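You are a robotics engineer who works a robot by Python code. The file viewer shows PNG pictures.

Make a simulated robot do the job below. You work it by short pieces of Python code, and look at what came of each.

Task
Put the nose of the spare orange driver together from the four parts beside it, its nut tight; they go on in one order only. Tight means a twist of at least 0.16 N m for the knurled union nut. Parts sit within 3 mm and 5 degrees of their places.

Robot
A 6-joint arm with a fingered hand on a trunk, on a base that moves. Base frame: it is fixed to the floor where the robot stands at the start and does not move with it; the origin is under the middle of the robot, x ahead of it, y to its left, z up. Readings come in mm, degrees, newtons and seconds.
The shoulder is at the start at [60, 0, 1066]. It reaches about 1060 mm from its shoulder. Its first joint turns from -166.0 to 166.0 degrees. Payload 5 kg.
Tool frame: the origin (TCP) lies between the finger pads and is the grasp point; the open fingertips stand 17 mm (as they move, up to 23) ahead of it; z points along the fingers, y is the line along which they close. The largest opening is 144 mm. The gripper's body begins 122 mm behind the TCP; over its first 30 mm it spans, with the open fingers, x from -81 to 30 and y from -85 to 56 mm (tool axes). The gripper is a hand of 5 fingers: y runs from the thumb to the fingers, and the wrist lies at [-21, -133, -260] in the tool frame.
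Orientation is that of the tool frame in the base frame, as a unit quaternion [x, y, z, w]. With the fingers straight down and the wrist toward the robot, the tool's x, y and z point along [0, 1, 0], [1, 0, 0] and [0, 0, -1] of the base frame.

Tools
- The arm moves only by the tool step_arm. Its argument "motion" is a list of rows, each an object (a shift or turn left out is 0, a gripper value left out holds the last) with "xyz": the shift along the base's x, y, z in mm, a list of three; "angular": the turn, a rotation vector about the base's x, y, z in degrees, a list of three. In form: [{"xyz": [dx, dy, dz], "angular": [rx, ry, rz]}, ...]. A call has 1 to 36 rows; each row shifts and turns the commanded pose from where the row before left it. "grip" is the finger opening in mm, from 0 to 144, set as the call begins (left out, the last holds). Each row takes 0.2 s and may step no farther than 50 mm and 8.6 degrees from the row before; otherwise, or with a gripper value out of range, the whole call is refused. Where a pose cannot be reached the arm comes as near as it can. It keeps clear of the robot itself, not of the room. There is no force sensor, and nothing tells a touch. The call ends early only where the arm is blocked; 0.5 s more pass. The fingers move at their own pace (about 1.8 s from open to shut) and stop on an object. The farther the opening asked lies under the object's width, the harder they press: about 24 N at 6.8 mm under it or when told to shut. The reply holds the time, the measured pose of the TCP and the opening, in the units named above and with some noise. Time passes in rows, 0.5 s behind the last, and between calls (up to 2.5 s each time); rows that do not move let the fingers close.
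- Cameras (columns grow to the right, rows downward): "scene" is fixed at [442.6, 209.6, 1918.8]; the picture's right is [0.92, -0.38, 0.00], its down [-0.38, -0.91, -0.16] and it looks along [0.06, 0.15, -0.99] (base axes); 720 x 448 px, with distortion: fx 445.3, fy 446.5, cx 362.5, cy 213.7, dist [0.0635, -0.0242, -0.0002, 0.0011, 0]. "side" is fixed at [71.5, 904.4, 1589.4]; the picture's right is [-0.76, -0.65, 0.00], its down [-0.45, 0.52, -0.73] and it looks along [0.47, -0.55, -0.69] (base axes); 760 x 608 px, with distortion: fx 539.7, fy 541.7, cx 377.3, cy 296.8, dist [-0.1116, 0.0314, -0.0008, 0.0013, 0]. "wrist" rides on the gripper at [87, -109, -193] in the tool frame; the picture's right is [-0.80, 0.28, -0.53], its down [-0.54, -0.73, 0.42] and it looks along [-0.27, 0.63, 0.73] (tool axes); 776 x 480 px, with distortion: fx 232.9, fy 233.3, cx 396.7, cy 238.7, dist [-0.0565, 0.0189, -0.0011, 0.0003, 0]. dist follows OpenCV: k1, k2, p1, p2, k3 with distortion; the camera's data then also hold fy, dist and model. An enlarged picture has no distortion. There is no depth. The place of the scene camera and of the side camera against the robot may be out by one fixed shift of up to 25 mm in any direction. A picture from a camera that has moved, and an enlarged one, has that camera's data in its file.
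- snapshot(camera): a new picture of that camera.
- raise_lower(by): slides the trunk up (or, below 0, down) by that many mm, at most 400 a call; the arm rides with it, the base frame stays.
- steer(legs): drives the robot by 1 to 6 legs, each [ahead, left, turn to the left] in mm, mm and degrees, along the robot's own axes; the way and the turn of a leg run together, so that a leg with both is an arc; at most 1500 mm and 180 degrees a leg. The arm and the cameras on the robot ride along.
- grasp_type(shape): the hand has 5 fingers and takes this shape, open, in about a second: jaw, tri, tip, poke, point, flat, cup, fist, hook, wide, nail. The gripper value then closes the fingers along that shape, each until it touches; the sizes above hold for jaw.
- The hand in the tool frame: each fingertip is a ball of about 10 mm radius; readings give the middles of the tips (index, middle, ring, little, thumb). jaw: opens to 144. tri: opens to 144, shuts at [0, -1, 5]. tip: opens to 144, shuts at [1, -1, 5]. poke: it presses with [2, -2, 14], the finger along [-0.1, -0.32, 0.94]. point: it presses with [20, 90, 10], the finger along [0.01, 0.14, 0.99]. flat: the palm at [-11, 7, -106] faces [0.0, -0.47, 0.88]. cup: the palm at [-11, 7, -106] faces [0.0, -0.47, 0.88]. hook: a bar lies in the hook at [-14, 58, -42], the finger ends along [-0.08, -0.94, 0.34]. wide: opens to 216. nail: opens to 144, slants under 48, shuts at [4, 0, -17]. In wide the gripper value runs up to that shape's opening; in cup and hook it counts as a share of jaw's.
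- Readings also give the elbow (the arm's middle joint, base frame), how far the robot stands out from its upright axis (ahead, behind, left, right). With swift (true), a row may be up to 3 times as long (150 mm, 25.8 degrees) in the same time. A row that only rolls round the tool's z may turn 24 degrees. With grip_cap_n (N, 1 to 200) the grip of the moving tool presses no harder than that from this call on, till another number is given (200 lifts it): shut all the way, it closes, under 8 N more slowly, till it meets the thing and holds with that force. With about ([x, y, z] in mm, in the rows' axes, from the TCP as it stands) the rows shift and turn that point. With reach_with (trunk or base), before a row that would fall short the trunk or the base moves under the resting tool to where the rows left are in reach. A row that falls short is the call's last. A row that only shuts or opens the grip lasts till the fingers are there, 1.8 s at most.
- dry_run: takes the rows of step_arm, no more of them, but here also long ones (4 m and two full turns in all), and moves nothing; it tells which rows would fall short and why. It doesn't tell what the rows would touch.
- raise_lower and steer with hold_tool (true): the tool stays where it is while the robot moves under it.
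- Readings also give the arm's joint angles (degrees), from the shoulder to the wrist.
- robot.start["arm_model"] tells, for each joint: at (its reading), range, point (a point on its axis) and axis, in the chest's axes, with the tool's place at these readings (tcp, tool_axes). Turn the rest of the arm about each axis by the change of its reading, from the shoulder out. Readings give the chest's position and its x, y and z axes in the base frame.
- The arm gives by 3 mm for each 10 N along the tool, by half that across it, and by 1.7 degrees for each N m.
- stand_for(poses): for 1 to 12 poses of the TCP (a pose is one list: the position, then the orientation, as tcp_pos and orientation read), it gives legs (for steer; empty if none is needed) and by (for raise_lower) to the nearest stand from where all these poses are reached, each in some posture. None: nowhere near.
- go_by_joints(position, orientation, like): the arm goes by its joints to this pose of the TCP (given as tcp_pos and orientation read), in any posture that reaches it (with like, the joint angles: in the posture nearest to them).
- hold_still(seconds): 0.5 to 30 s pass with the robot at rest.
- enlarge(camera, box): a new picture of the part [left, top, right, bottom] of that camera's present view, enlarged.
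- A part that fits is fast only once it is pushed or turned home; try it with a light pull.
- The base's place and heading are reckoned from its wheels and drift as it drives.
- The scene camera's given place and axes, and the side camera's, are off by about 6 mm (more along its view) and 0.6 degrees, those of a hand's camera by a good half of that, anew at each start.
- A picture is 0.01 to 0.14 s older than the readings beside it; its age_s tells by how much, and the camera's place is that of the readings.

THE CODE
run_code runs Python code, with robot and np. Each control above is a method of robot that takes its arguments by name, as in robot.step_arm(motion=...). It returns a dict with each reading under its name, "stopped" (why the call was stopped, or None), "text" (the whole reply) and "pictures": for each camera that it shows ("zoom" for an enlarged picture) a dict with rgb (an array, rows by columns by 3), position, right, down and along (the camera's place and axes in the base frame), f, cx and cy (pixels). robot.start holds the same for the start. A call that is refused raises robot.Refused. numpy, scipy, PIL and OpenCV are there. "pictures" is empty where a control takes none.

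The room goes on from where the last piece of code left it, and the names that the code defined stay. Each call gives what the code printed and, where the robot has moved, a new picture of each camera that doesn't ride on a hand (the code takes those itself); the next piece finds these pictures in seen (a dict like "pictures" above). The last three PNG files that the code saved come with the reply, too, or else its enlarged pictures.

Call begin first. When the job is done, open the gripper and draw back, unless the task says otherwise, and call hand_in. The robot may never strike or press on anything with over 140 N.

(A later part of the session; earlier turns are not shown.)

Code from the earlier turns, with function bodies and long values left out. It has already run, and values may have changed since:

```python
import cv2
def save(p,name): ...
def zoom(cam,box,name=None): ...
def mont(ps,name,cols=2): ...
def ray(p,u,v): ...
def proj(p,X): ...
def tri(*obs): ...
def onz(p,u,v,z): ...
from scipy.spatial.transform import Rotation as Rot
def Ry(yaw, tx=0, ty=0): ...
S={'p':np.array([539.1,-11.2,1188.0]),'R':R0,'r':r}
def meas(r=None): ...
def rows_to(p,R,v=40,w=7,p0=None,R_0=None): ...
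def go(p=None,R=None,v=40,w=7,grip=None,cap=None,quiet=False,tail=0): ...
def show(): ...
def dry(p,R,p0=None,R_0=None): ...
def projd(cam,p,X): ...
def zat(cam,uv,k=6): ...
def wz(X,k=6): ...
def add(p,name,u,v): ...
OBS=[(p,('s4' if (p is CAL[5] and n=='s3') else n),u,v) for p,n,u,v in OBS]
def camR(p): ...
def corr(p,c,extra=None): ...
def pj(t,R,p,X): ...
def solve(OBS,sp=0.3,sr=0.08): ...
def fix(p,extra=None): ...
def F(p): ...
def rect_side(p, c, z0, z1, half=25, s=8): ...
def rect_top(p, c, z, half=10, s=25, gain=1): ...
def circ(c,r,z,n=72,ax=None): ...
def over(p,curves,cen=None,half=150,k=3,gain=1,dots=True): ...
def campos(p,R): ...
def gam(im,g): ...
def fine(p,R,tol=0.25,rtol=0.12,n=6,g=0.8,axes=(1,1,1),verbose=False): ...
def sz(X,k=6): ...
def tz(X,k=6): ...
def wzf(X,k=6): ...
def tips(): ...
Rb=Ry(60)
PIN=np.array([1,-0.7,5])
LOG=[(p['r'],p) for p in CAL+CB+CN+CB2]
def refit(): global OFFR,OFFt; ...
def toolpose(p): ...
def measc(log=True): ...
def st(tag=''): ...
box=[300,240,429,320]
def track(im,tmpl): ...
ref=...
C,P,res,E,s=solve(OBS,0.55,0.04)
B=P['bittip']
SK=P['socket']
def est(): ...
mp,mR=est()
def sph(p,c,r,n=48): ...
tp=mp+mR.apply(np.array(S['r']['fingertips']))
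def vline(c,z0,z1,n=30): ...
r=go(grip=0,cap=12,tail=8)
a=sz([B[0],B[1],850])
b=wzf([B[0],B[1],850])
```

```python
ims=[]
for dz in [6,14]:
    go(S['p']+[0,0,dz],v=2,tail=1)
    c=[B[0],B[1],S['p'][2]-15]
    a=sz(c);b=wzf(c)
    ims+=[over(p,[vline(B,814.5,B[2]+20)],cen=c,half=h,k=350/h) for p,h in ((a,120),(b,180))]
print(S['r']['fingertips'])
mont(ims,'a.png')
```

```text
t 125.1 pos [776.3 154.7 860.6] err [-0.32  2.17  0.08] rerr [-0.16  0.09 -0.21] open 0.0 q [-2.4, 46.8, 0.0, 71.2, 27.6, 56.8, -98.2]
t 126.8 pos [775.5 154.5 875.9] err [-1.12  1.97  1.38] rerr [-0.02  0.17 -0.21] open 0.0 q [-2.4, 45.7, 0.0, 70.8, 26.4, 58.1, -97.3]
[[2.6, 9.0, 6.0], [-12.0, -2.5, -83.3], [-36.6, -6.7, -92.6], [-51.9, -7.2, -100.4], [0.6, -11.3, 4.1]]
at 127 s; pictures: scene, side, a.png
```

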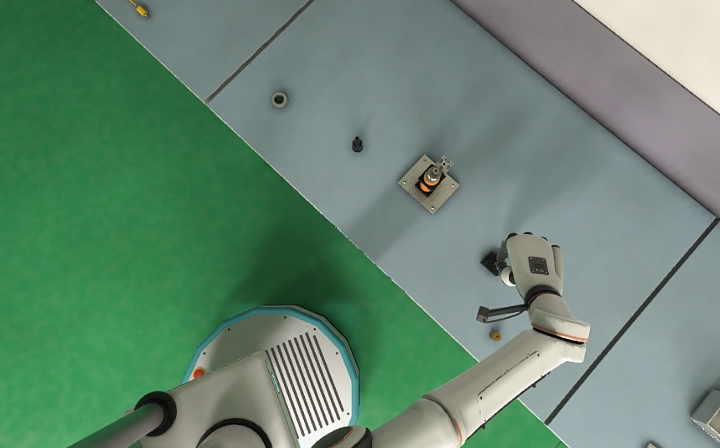

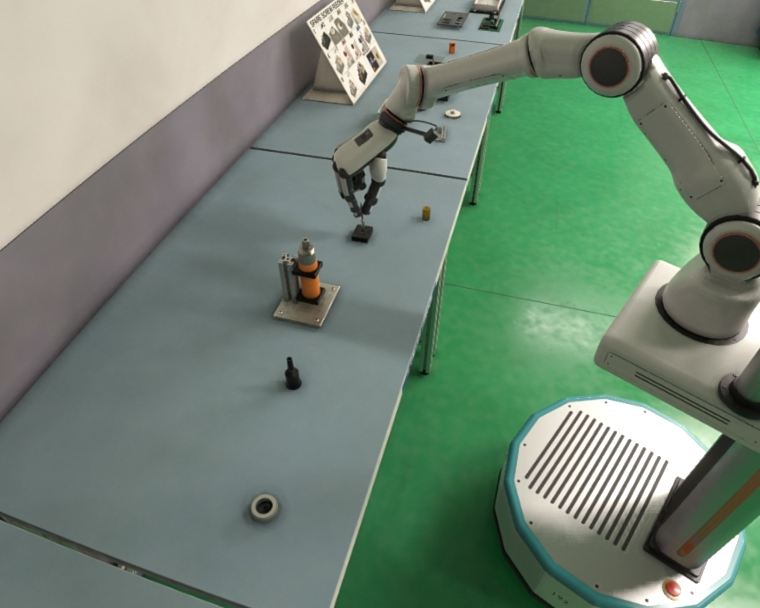

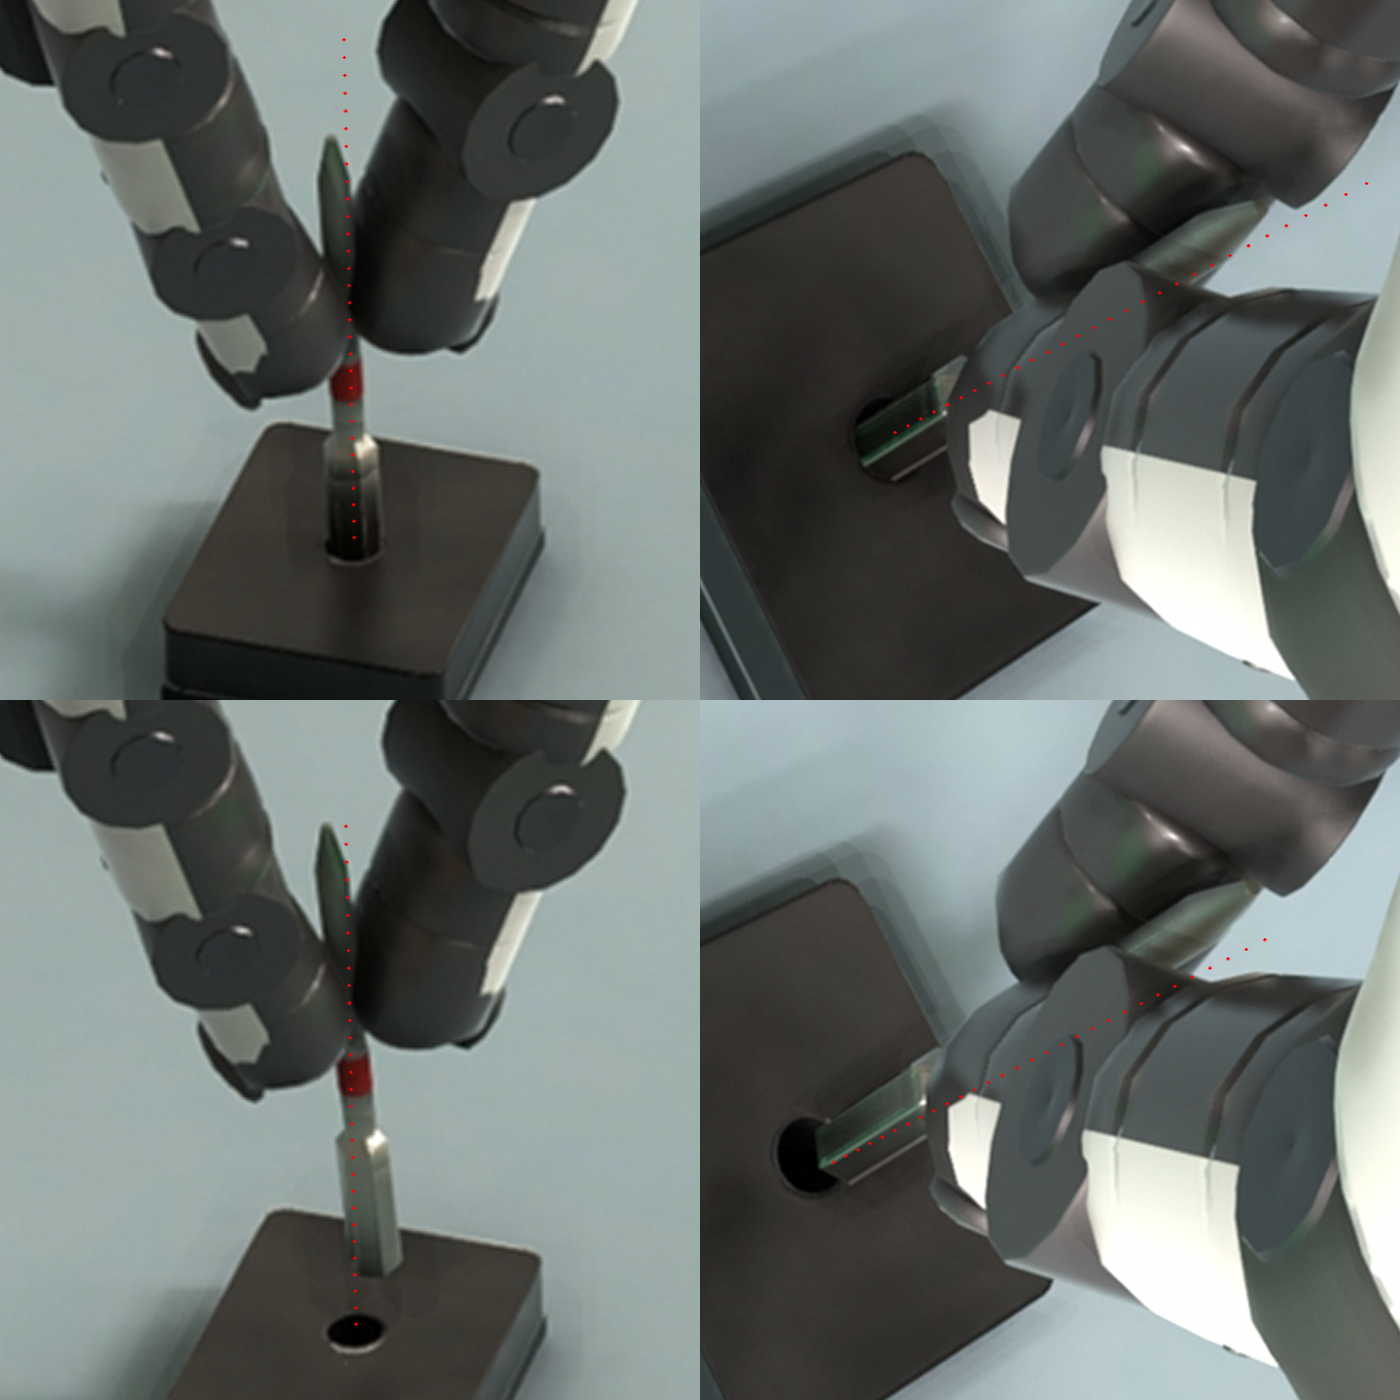

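```python
ims=[]
c=[B[0],B[1],S['p'][2]-15]
for k in range(2):
    S['r']=robot.hold_still(seconds=3)
    a=sz(c);b=wzf(c)
    ims+=[over(p,[vline(B,814.5,B[2]+20)],cen=c,half=h,k=350/h) for p,h in ((a,120),(b,180))]
print(S['r']['fingertips'])
mont(ims,'a.png')
```

```text
[[2.6, 9.0, 6.0], [-12.0, -2.5, -83.3], [-36.6, -6.7, -92.6], [-51.9, -7.2, -100.4], [0.6, -11.3, 4.1]]
at 133 s; pictures: scene, side, a.png
```

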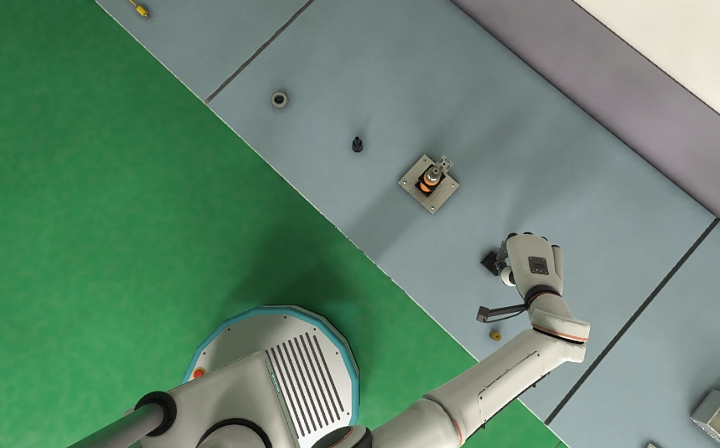

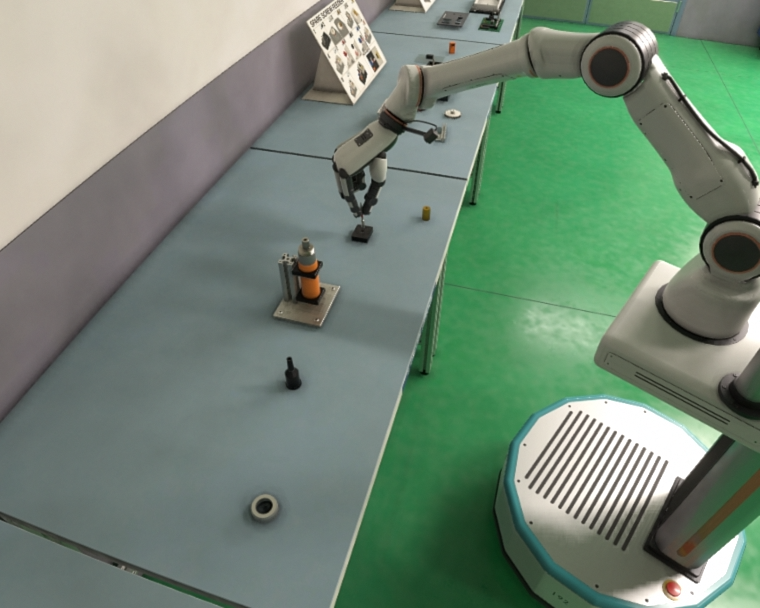

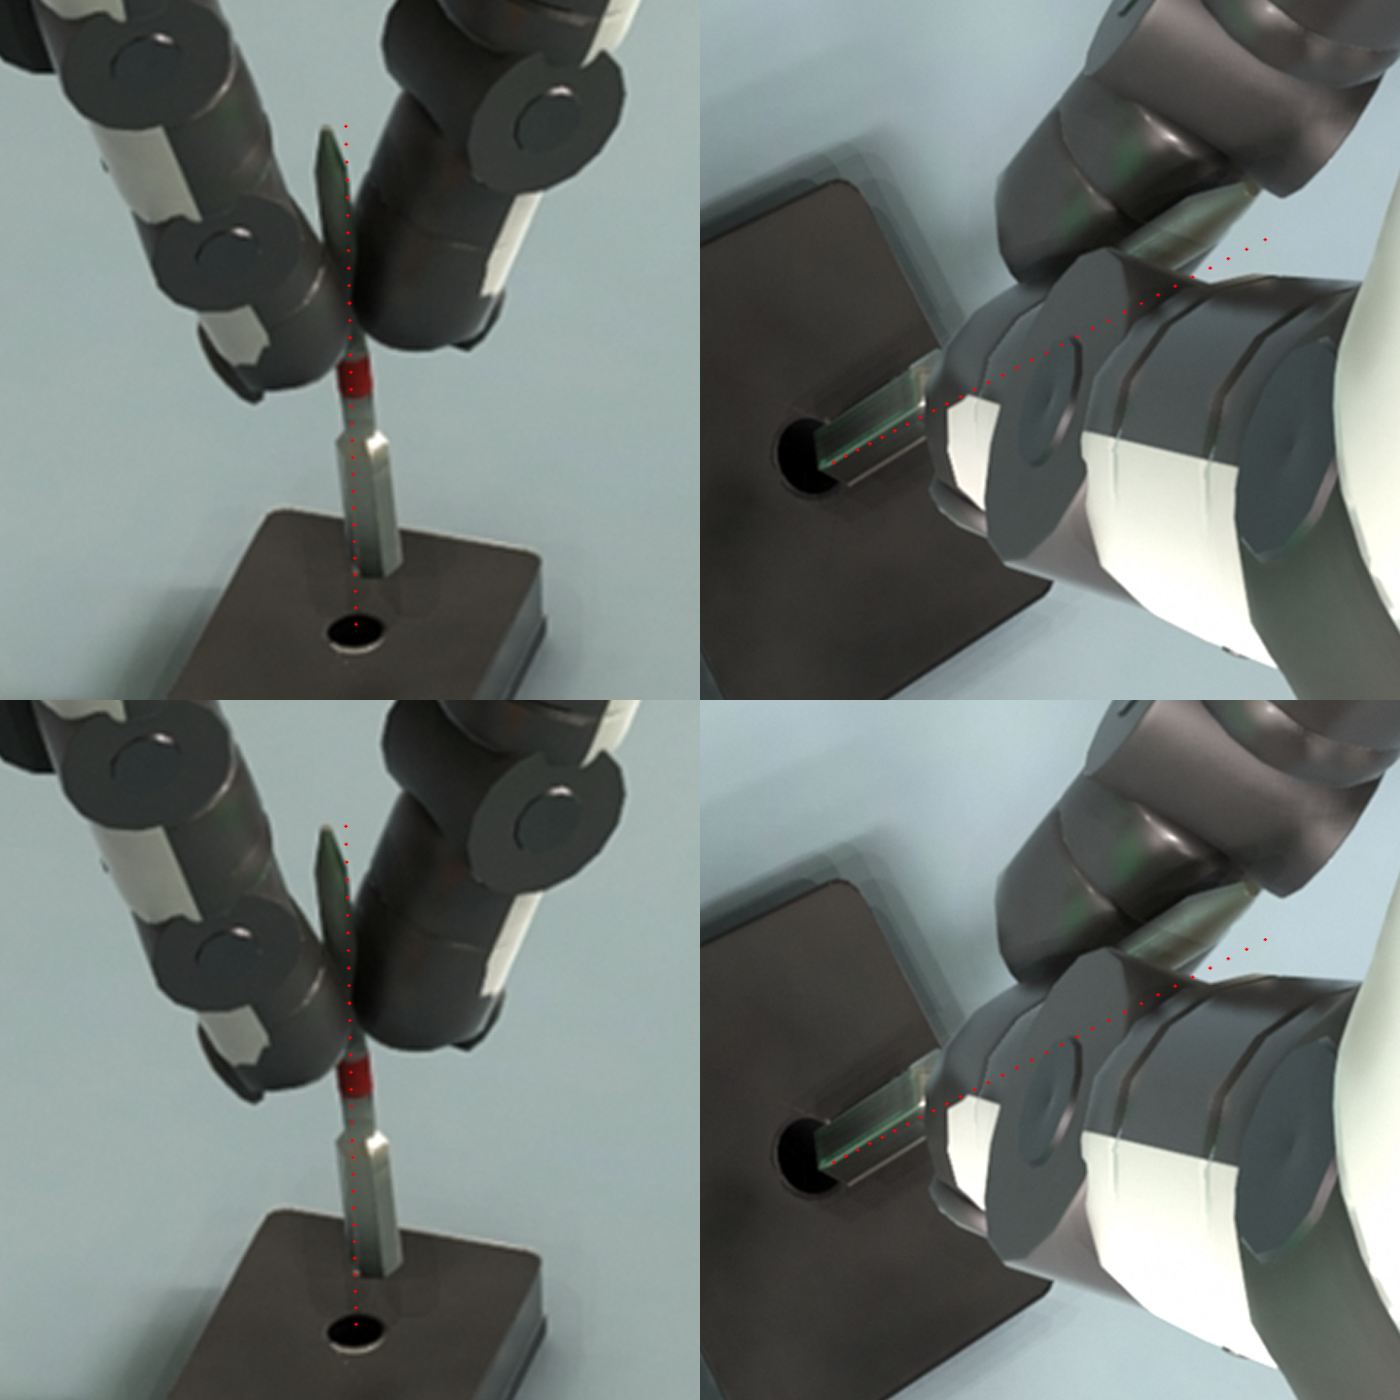

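```python
R1=Ry(62,-4.5,0)
p1=np.array([SK[0],SK[1],SK[2]+15+47])-R1.apply(PIN)
print(p1,dry(p1,R1,np.array([775,154,1060.]),Rb))
go([776,153,1065],v=15)
go([p1[0],p1[1],1065],R1,v=15,w=2)
go(p1,v=6,tail=2)
c=SK+[0,0,35]
a=sz(c);b=wzf(c);t=tz(c)
mont([over(p,[vline(SK,SK[2],SK[2]+90)],cen=c,half=h,k=400/h) for p,h in ((a,150),(b,230))],'a.png')
save(t,'b.png')
```

```text
[ 700.92  395.09 1034.11] every row is in reach
fingertips at the last pose, as now bent (base frame): [[703.0, 405.0, 844.0], [707.0, 381.0, 932.0], [727.0, 366.0, 942.0], [740.0, 358.0, 949.0], [696.0, 386.0, 844.0]]
t 136.0 pos [ 776.7  153.5 1067.9] err [0.7 0.5 2.9] rerr [-0.16  0.09 -0.21] open 0.0 q [-2.3, 39.1, 0.0, 54.5, 10.4, 80.5, -88.5]
t 139.9 pos [ 702.4  396.3 1064.9] err [ 1.48  1.21 -0.1 ] rerr [ 0.2  -0.1  -0.27] open 0.0 q [-23.0, 32.9, 0.0, 66.2, 16.6, 59.4, -68.7]
t 141.7 pos [ 702.6  395.9 1036.5] err [1.68 0.81 2.39] rerr [ 0.2  -0.1  -0.27] open 0.0 q [-22.9, 33.3, 0.0, 69.6, 19.7, 55.6, -70.4]
at 142 s; pictures: scene, side, a.png, b.png
```

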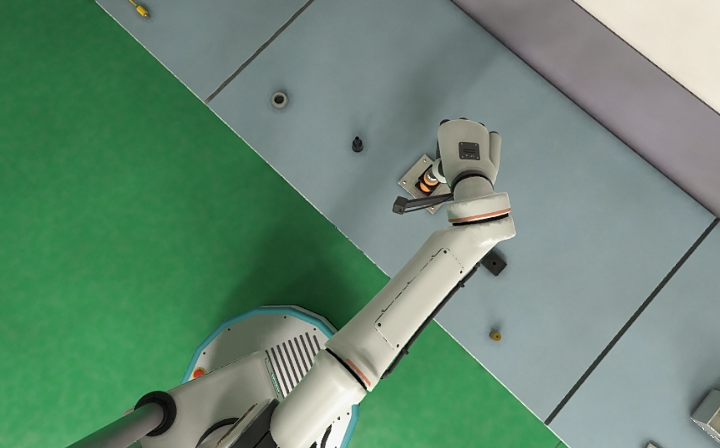

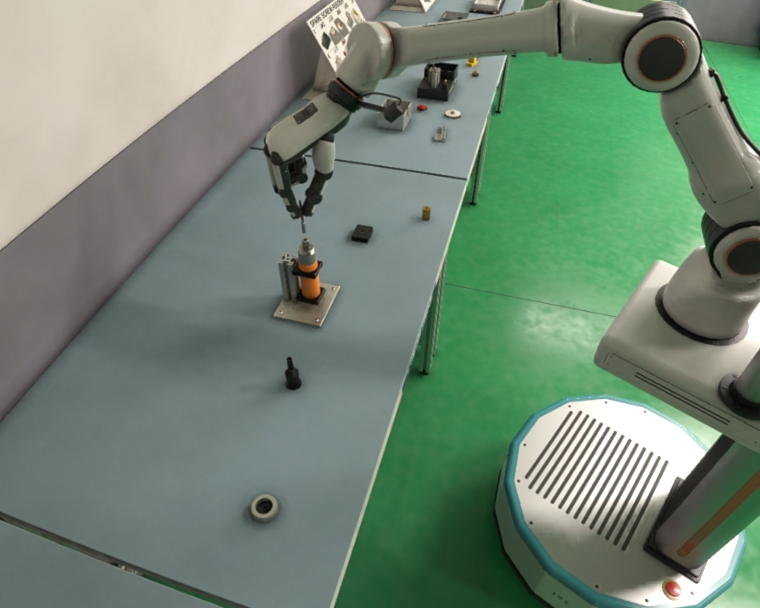

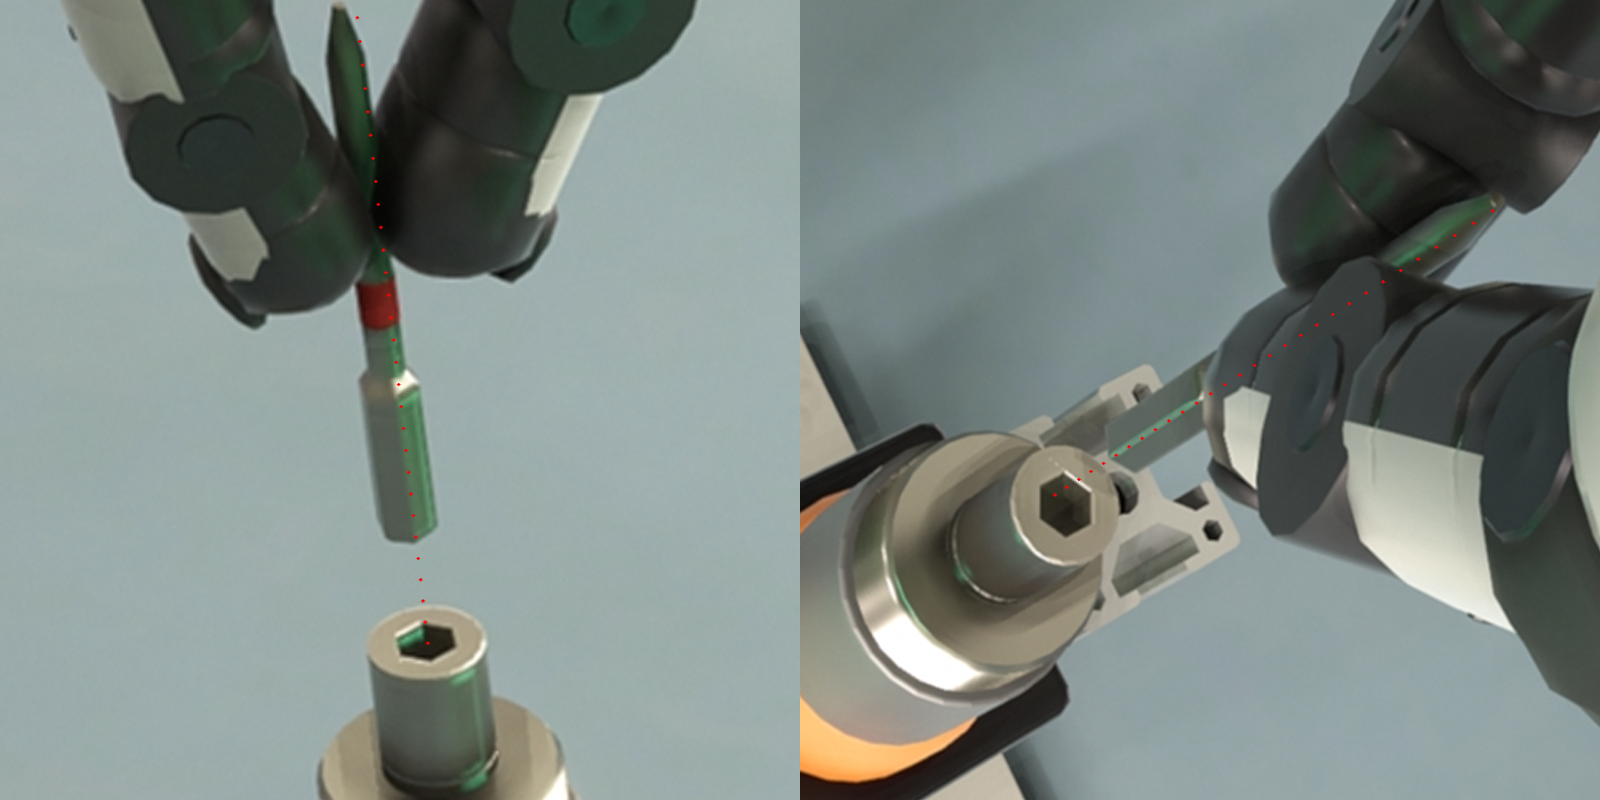

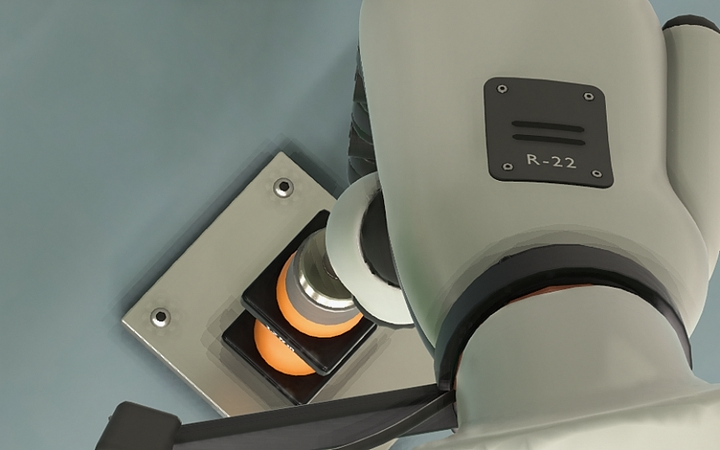

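```python
from scipy.ndimage import map_coordinates, gaussian_filter
def hexv(r,ang,z=0): 
    a=np.radians(ang+60*np.arange(7)); return np.c_[r*np.cos(a),r*np.sin(a),np.full(7,z)]
def dens(V,n=8): return np.vstack([np.linspace(V[i],V[i+1],n,endpoint=False) for i in range(len(V)-1)])
def shifted(p,X,duv):
    # move the camera across the line of sight so that X appears duv further
    q=dict(p); zc=(np.array(X)-p['position'])@p['along']
    q['position']=p['position']-(p['right']*duv[0]+p['down']*duv[1])*zc/p['f']; return q
def gradim(p,s=1.0):
    g=p['rgb'].astype(float); g=np.sqrt(g+5)
    gx=gaussian_filter(g,(s,s,0),order=(0,1,0)); gy=gaussian_filter(g,(s,s,0),order=(1,0,0)); return gx,gy
def edgescore(G,uv,nrm):
    sc=0
    for ch in range(3):
        sc=sc+(map_coordinates(G[0][...,ch],[uv[...,1],uv[...,0]],order=1)*nrm[...,0]+map_coordinates(G[1][...,ch],[uv[...,1],uv[...,0]],order=1)*nrm[...,1])**2
    return np.sqrt(np.sqrt(sc))
def curve2d(p,c):
    uv=proj(p,c); t=np.diff(uv,axis=0); m=(uv[1:]+uv[:-1])/2; t/=np.linalg.norm(t,axis=1)[:,None]+1e-9
    return m,np.c_[-t[:,1],t[:,0]]
def align(p,curves,X,rng=12):
    p=F(p); G=gradim(p); mn=[curve2d(p,c) for c in curves]; m=np.vstack([x[0] for x in mn]); n=np.vstack([x[1] for x in mn])
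    best=np.zeros(2)
    for step,R_ in ((1,rng),(0.2,1)):
        a=np.arange(-R_,R_+1e-6,step); D=np.dstack(np.meshgrid(a,a)).reshape(-1,2)+best
        sc=edgescore(G,m[None]+D[:,None],np.broadcast_to(n,(len(D),)+n.shape)).mean(1); best=D[sc.argmax()]
    q=shifted(p,X,best); q['duv']=best; return q
SKC=[circ(SK,7,SK[2]-0.3),dens(hexv(3.84,26,-0.3))+SK]
a2=align(a,SKC,SK); b2=align(b,SKC,SK); print(a2['duv'],b2['duv'])
mont([over(a2,SKC,half=50,k=6),over(b2,SKC,half=60,k=5)],'a.png')
mont([rect_side(p,SK,945,1062,10,12) for p in (a2,b2)],'b.png')
```

```text
[-0.2 -0.8] [6.6 5.6]
at 142 s; pictures: a.png, b.png
```

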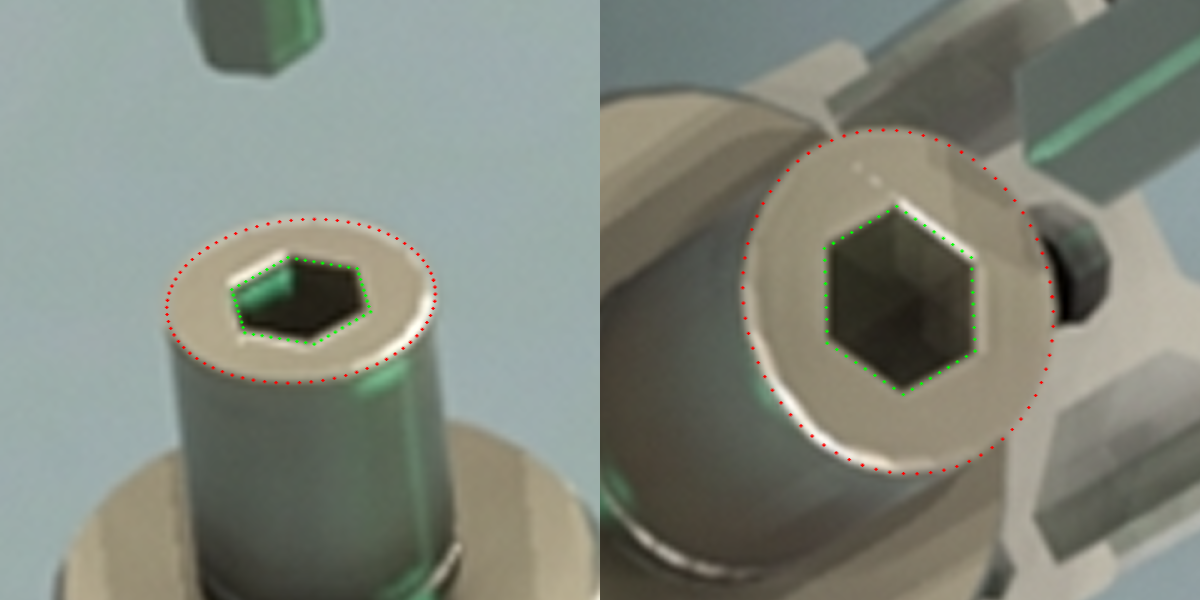

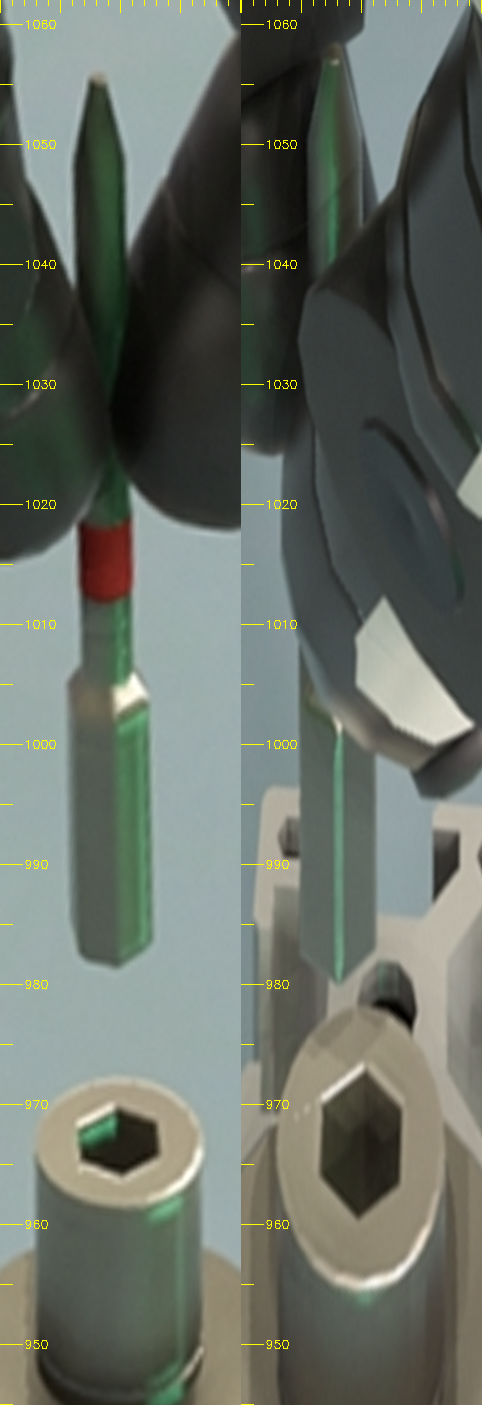

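```python
from scipy.ndimage import gaussian_filter1d
from scipy.signal import find_peaks
def lat(p,c):
    d=np.array(c[:2])-F(p)['position'][:2]; d/=np.linalg.norm(d); return np.array([d[1],-d[0]])
def az(p,c):
    d=F(p)['position'][:2]-np.array(c[:2]); return np.degrees(np.arctan2(d[1],d[0]))%360
def profile(p,c,z0,z1,half=8,s=20,n=6,show=True):
    p=F(p); e=lat(p,c); a=np.arange(-half*s,half*s+1)/s; z=np.linspace(z0,z1,25)
    A,ZZ=np.meshgrid(a,z); X=np.dstack([c[0]+A*e[0],c[1]+A*e[1],ZZ])
    uv=proj(p,X.reshape(-1,3)).reshape(*A.shape,2).astype(np.float32)
    im=cv2.remap(p['rgb'].astype(np.float32),uv[...,0],uv[...,1],cv2.INTER_CUBIC).mean(0)
    g=gaussian_filter1d(im,0.12*s,axis=0,order=1)*s; gm=np.linalg.norm(g,axis=1)
    pk,_=find_peaks(gm,distance=0.25*s); pk=np.sort(pk[np.argsort(-gm[pk])[:n]])
    return [(round(float(a[i]),2),int(gm[i]*np.sign(g[i].sum()))) for i in pk]
def solve2(pa,pb_,c,la,lb): return np.linalg.solve(np.array([lat(pa,c),lat(pb_,c)]),[la,lb])
print(az(a2,SK),az(b2,SK))
print(profile(a2,SK,988,994),profile(a2,SK,1044,1048),profile(a2,SK,955,961,9))
print(profile(b2,SK,993,997),profile(b2,SK,984,988))
bot=solve2(a2,b2,SK,-0.6,-1.87); top=solve2(a2,b2,SK,-1.85,-2.25); print(bot,top)
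def correct(pivot,off,axis,dyaw=0,dz=0,**kw):
    # rotate about pivot so that axis becomes vertical, shift by -off
    axis=np.array(axis,float)/np.linalg.norm(axis); rv=np.cross(axis,[0,0,1.])
    dR=Rot.from_euler('z',dyaw,degrees=True)*Rot.from_rotvec(rv)
    p=np.array(pivot)+dR.apply(S['p']-np.array(pivot))+np.array([-off[0],-off[1],dz])
    go(p,dR*S['R'],**kw)
correct([SK[0]+bot[0],SK[1]+bot[1],984.5],bot,[*(top-bot),71],dyaw=-2.5,dz=-11,v=3,w=1,tail=2)
def look(c,hs=(945,1062),half=10,s=12,name='b.png',curves=None,X=None):
    global a2,b2
    curves=curves or SKC; X=SK if X is None else X
    a2=sz(c); b2=align(wzf(c),curves,X); print('duv',b2['duv'],'az',az(a2,SK),az(b2,SK))
    mont([rect_side(p,SK,hs[0],hs[1],half,s) for p in (a2,b2)],name)
look(SK+[0,0,35])
print(profile(a2,SK,978,984),profile(a2,SK,1033,1037),profile(a2,SK,955,961,9))
print(profile(b2,SK,981,985))
```

```text
139.59060296202784 207.58704379674157
[(-4.25, -169), (-0.25, 34), (1.55, 82), (2.05, -54), (2.6, 226), (3.25, -17)] [(-7.8, 80), (-6.6, 128), (-3.9, -438), (0.4, 406), (2.9, -109), (3.95, -88)] [(-7.95, -22), (-7.0, -165), (-6.15, -10), (4.65, 47), (5.3, -37), (6.7, 136)]
[(-6.3, -52), (-5.15, -214), (-2.25, 133), (-1.55, -146), (1.2, 235), (4.6, -84)] [(-7.35, -165), (-2.2, 121), (-1.5, -129), (1.25, 208), (5.9, -104), (6.45, 86)]
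[-0.96  1.61] [-0.08  2.5 ]
t 143.2 pos [ 701.1  393.5 1025.1] err [-0.06  0.69  2.  ] rerr [0.21 0.05 0.2 ] open 0.0 q [-23.0, 32.2, 0.0, 73.3, 22.2, 51.0, -69.6]
duv [ 0.8 -3. ] az 139.58818806343209 206.52400870838608
[(-3.2, -181), (0.4, 38), (1.0, -16), (2.55, -11), (3.3, 222), (4.0, -14)] [(-5.25, 127), (-4.75, 141), (-2.15, -447), (1.5, -74), (2.15, 408), (4.85, -110)] [(-7.95, -27), (-7.05, -161), (-6.15, -10), (0.0, 8), (3.95, 10), (6.7, 134)]
[(-3.6, -310), (-0.7, 171), (0.0, -153), (2.8, 248), (5.25, -290), (5.75, 112)]
at 143 s; pictures: scene, side, b.png
```

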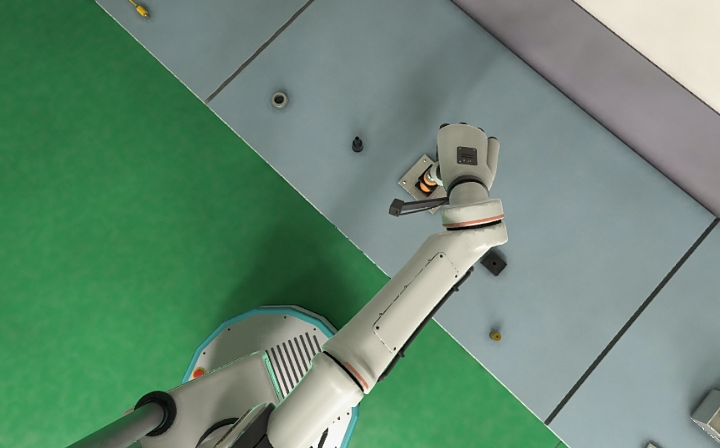

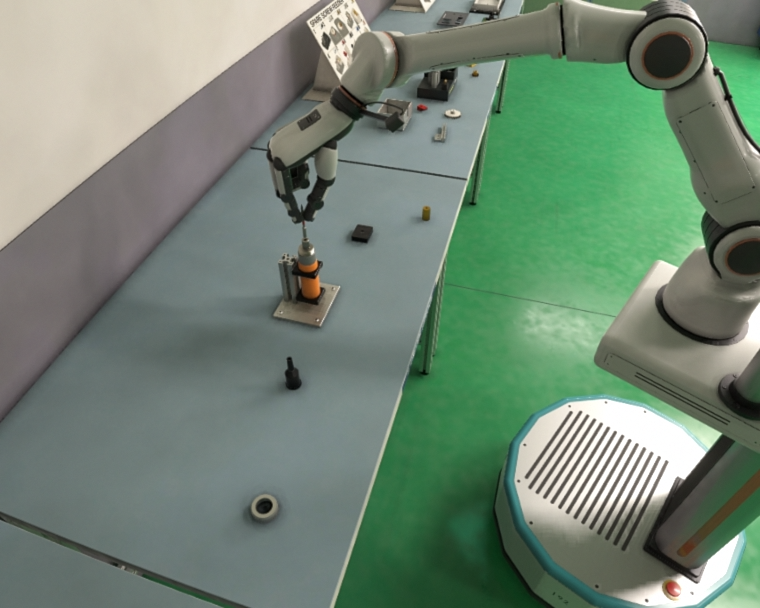

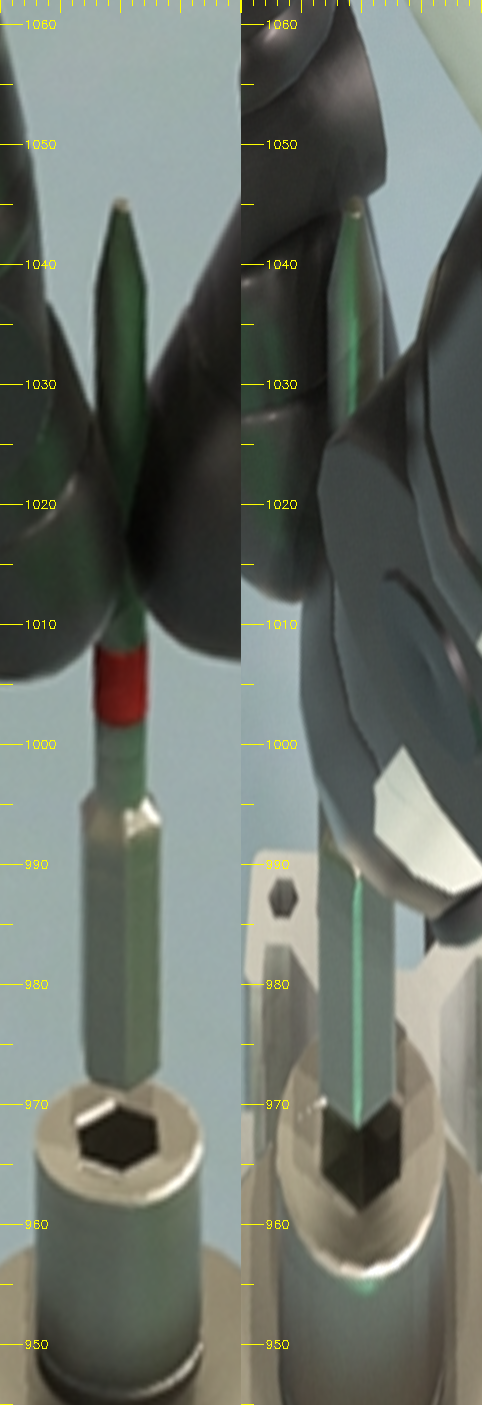

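```python
off=solve2(a2,b2,SK,0.15,-0.4); print(off)
go(S['p']+[-off[0],-off[1],-5],v=1.5,tail=2)
look(SK+[0,0,35],hs=(950,1000),s=20)
print(profile(a2,SK,974,980),profile(a2,SK,1028,1032),profile(a2,SK,955,961,9))
print(profile(b2,SK,977,981))
```

```text
[-0.48  0.21]
t 144.6 pos [ 703.   393.2 1019.8] err [1.36 0.6  1.7 ] rerr [0.21 0.05 0.2 ] open 0.0 q [-22.9, 32.4, 0.0, 73.7, 22.8, 50.5, -70.0]
duv [8.  5.2] az 139.58818806343209 206.9096626851303
[(-2.9, -247), (0.85, 71), (1.65, -77), (2.45, 146), (2.95, -94), (3.5, 253)] [(-4.05, 158), (-2.0, -428), (1.65, -104), (2.3, 454), (4.05, -104), (4.8, -104)] [(-7.95, -27), (-7.05, -160), (-5.95, -10), (4.6, 50), (5.25, -38), (6.7, 132)]
[(-4.45, 86), (-2.5, -303), (0.3, 160), (1.0, -137), (3.9, 266), (7.1, -127)]
at 145 s; pictures: scene, side, b.png
```

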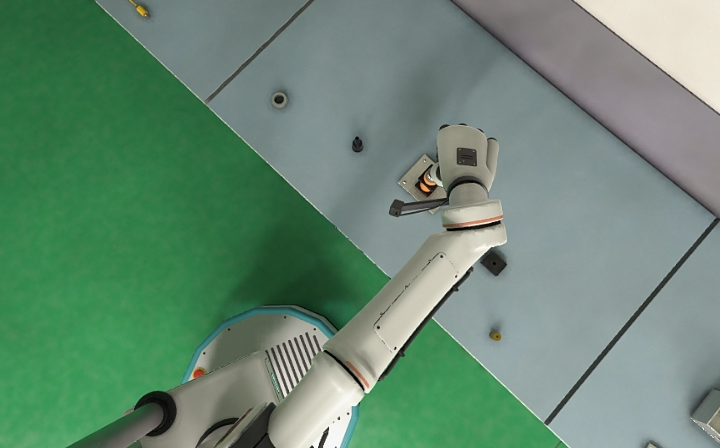

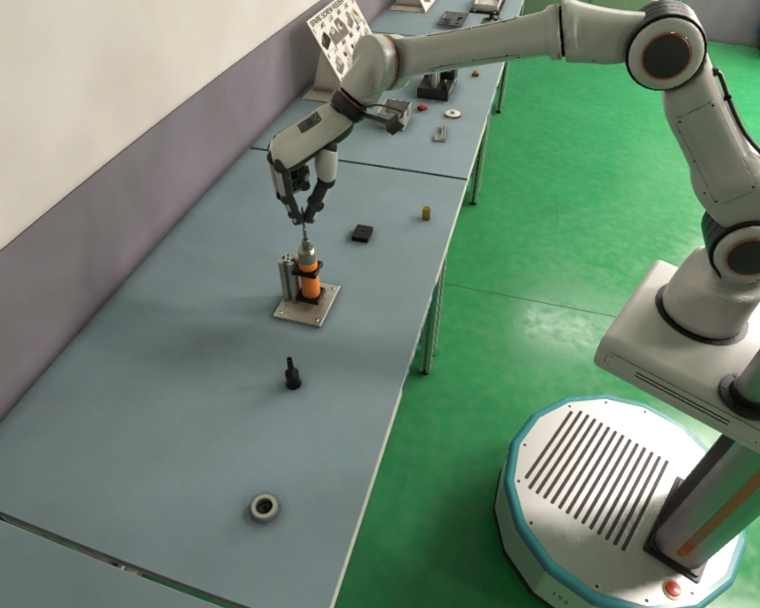

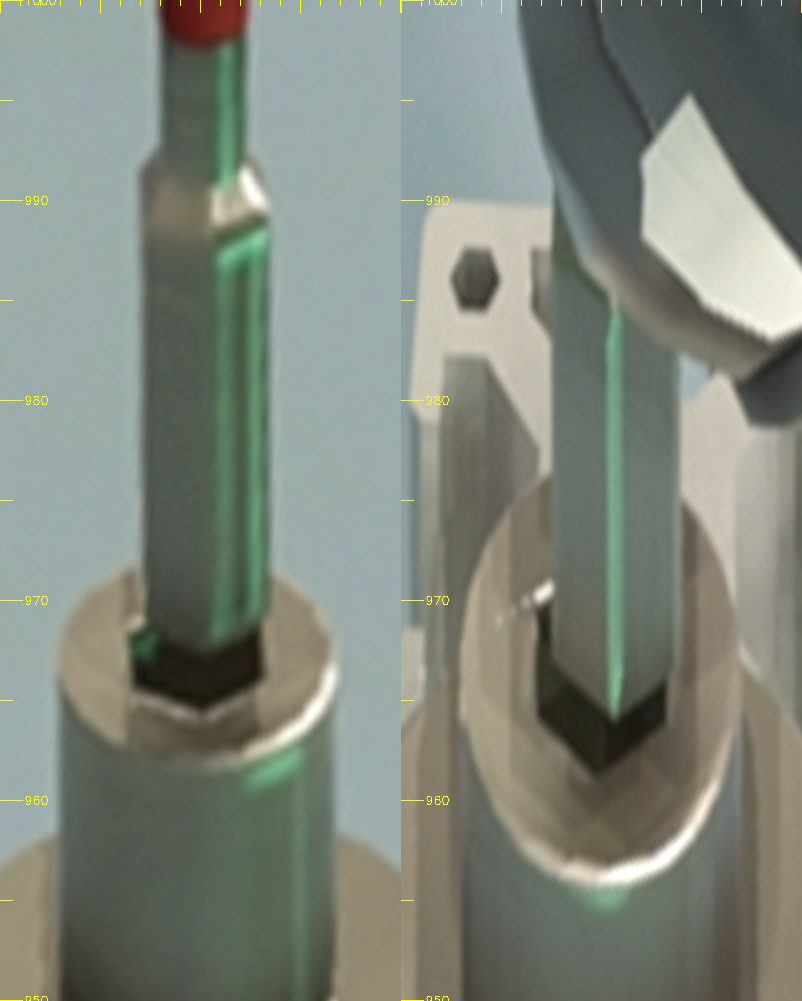

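```python
def edges(p,c,z0,z1,w,half=8,tolw=0.5):
    pk=profile(p,c,z0,z1,half,n=10); best=None
    for x1,g1 in pk:
        for x2,g2 in pk:
            if abs(x2-x1-w)<tolw:
                sc=min(abs(g1),abs(g2))
                if best is None or sc>best[0]: best=(sc,(x1+x2)/2,x2-x1)
    return best[1]
def bitoff():
    look(SK+[0,0,35],hs=(950,1000),s=20)
    ls=edges(a2,SK,974,980,6.5)+0.12; lw=edges(b2,SK,977,981,6.4)
    off=solve2(a2,b2,SK,ls,lw); print('lat',ls,lw,'off',off); return off
off=solve2(a2,b2,SK,0.42,0.7)
for i in range(6):
    go(S['p']+[-0.6*off[0],-0.6*off[1],-0.15],tail=2,quiet=True)
    off=bitoff()
    if np.linalg.norm(off)<0.15: break
```

```text
duv [-1.   2.6] az 139.58818806343209 206.8885818463045
lat -0.05500000000000005 0.32499999999999996 off [ 0.32 -0.2 ]
duv [-0.8  3. ] az 139.58818806343209 206.88974095372825
lat -0.07999999999999996 0.27500000000000013 off [ 0.3  -0.15]
duv [-1.   2.8] az 139.58818806343209 206.9096042005033
lat -0.07999999999999996 0.32499999999999996 off [ 0.35 -0.19]
duv [-1.   3.2] az 139.58818806343209 206.68786432587578
lat -0.4049999999999999 -0.27500000000000013 off [0.17 0.39]
duv [-0.6  3.4] az 139.58818806343209 206.66015033152308
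lat -0.38 -0.3500000000000001 off [0.08 0.43]
duv [-2.2  1.4] az 139.58818806343209 206.90770276643772
lat 1.145 0.8999999999999999 off [-0.36 -1.19]
at 149 s; pictures: scene, side, b.png
```

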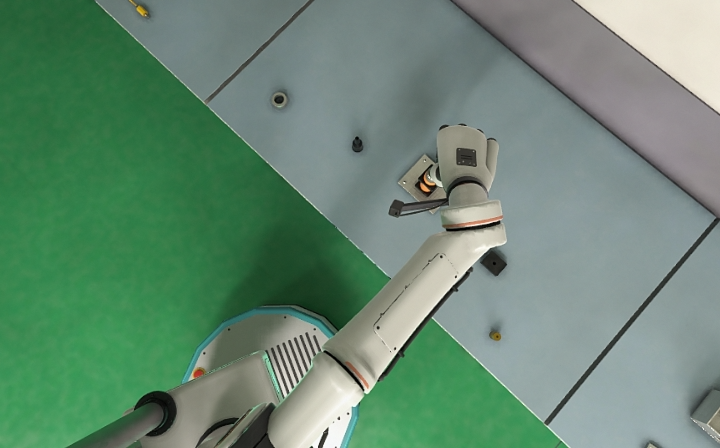

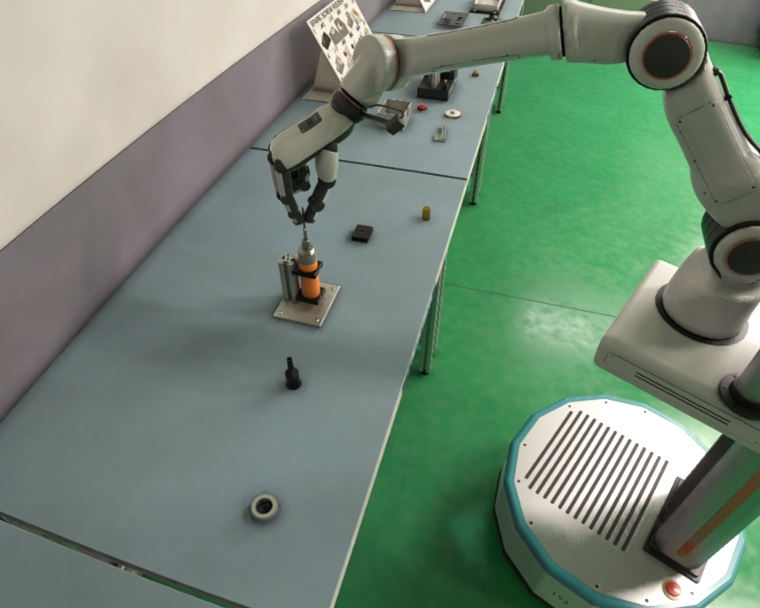

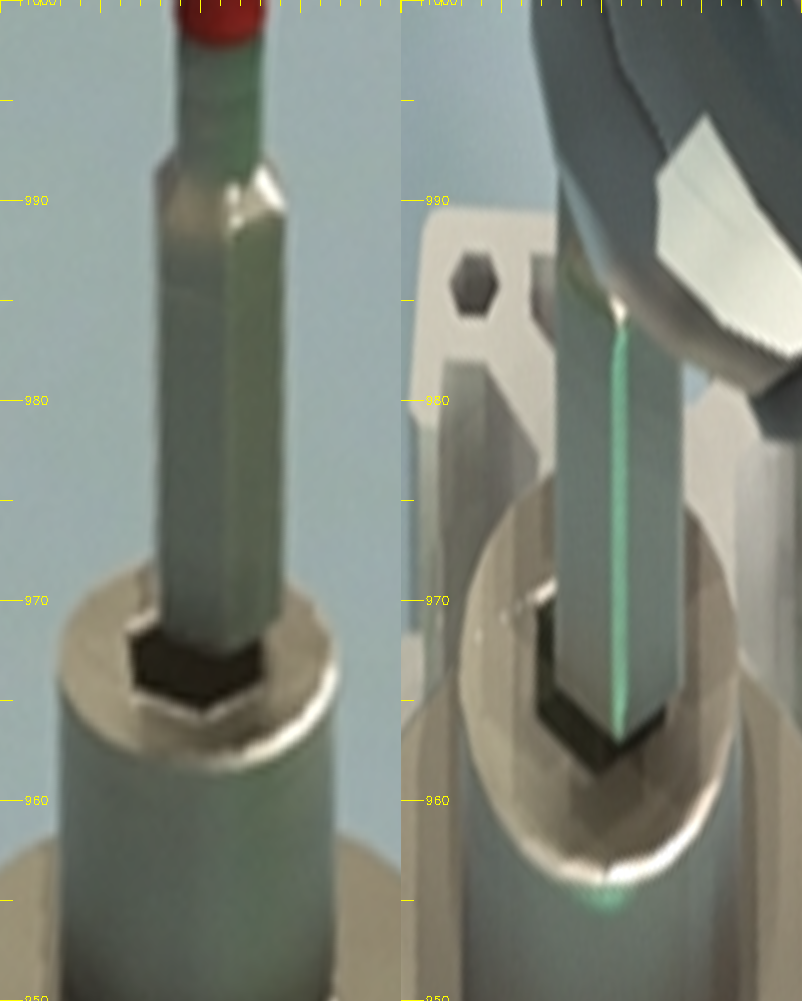

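```python
def bitoff(q=True):
    global a2,b2
    c=SK+[0,0,35]; a2=sz(c); b2=align(wzf(c),SKC,SK)
    mont([rect_side(p,SK,950,1000,10,20) for p in (a2,b2)],'b.png')
    ls=edges(a2,SK,976,981,6.5)+0.12; lw=edges(b2,SK,978,982,6.4)
    off=solve2(a2,b2,SK,ls,lw)
    # height from the red band in the side view
    im=rect_side(a2,SK,985,1020,1,10)[:,5:16].astype(float).mean(1); red=(im[:,0]-im[:,1])>35
    zz=1020-np.nonzero(red)[0].max()/10
    print('cmd',S['p'],'off',off,'bottom z',round(zz-27.9,2)); return off
pc=S['p']+[0.2,0.6,0.8]
for i in range(4):
    go(pc+[0,0,8],v=4,quiet=True); go(pc,v=2,quiet=True,tail=1); bitoff()
for i in range(3):
    go(pc+[-2,3.5,8],v=4,quiet=True); go(pc,v=2,quiet=True,tail=1); bitoff()
for i in range(2):
    go(pc+[2,-3.5,8],v=4,quiet=True); go(pc,v=2,quiet=True,tail=1); bitoff()
S['r']=robot.hold_still(seconds=2); bitoff()
```

```text
cmd [ 701.01  393.45 1018.  ] off [ 0.23 -0.98] bottom z 970.5
cmd [ 701.01  393.45 1018.  ] off [-0.06 -0.31] bottom z 969.8
cmd [ 701.01  393.45 1018.  ] off [-0.04  0.2 ] bottom z 969.1
cmd [ 701.01  393.45 1018.  ] off [ 0.28 -0.73] bottom z 969.9
cmd [ 701.01  393.45 1018.  ] off [ 0.52 -0.5 ] bottom z 969.6
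cmd [ 701.01  393.45 1018.  ] off [0.09 0.16] bottom z 970.0
cmd [ 701.01  393.45 1018.  ] off [1.34 0.41] bottom z 969.8
cmd [ 701.01  393.45 1018.  ] off [1.23 0.24] bottom z 970.3
cmd [ 701.01  393.45 1018.  ] off [1.33 0.15] bottom z 970.8
cmd [ 701.01  393.45 1018.  ] off [ 1.57 -0.12] bottom z 971.0
at 172 s; pictures: scene, side, b.png
```

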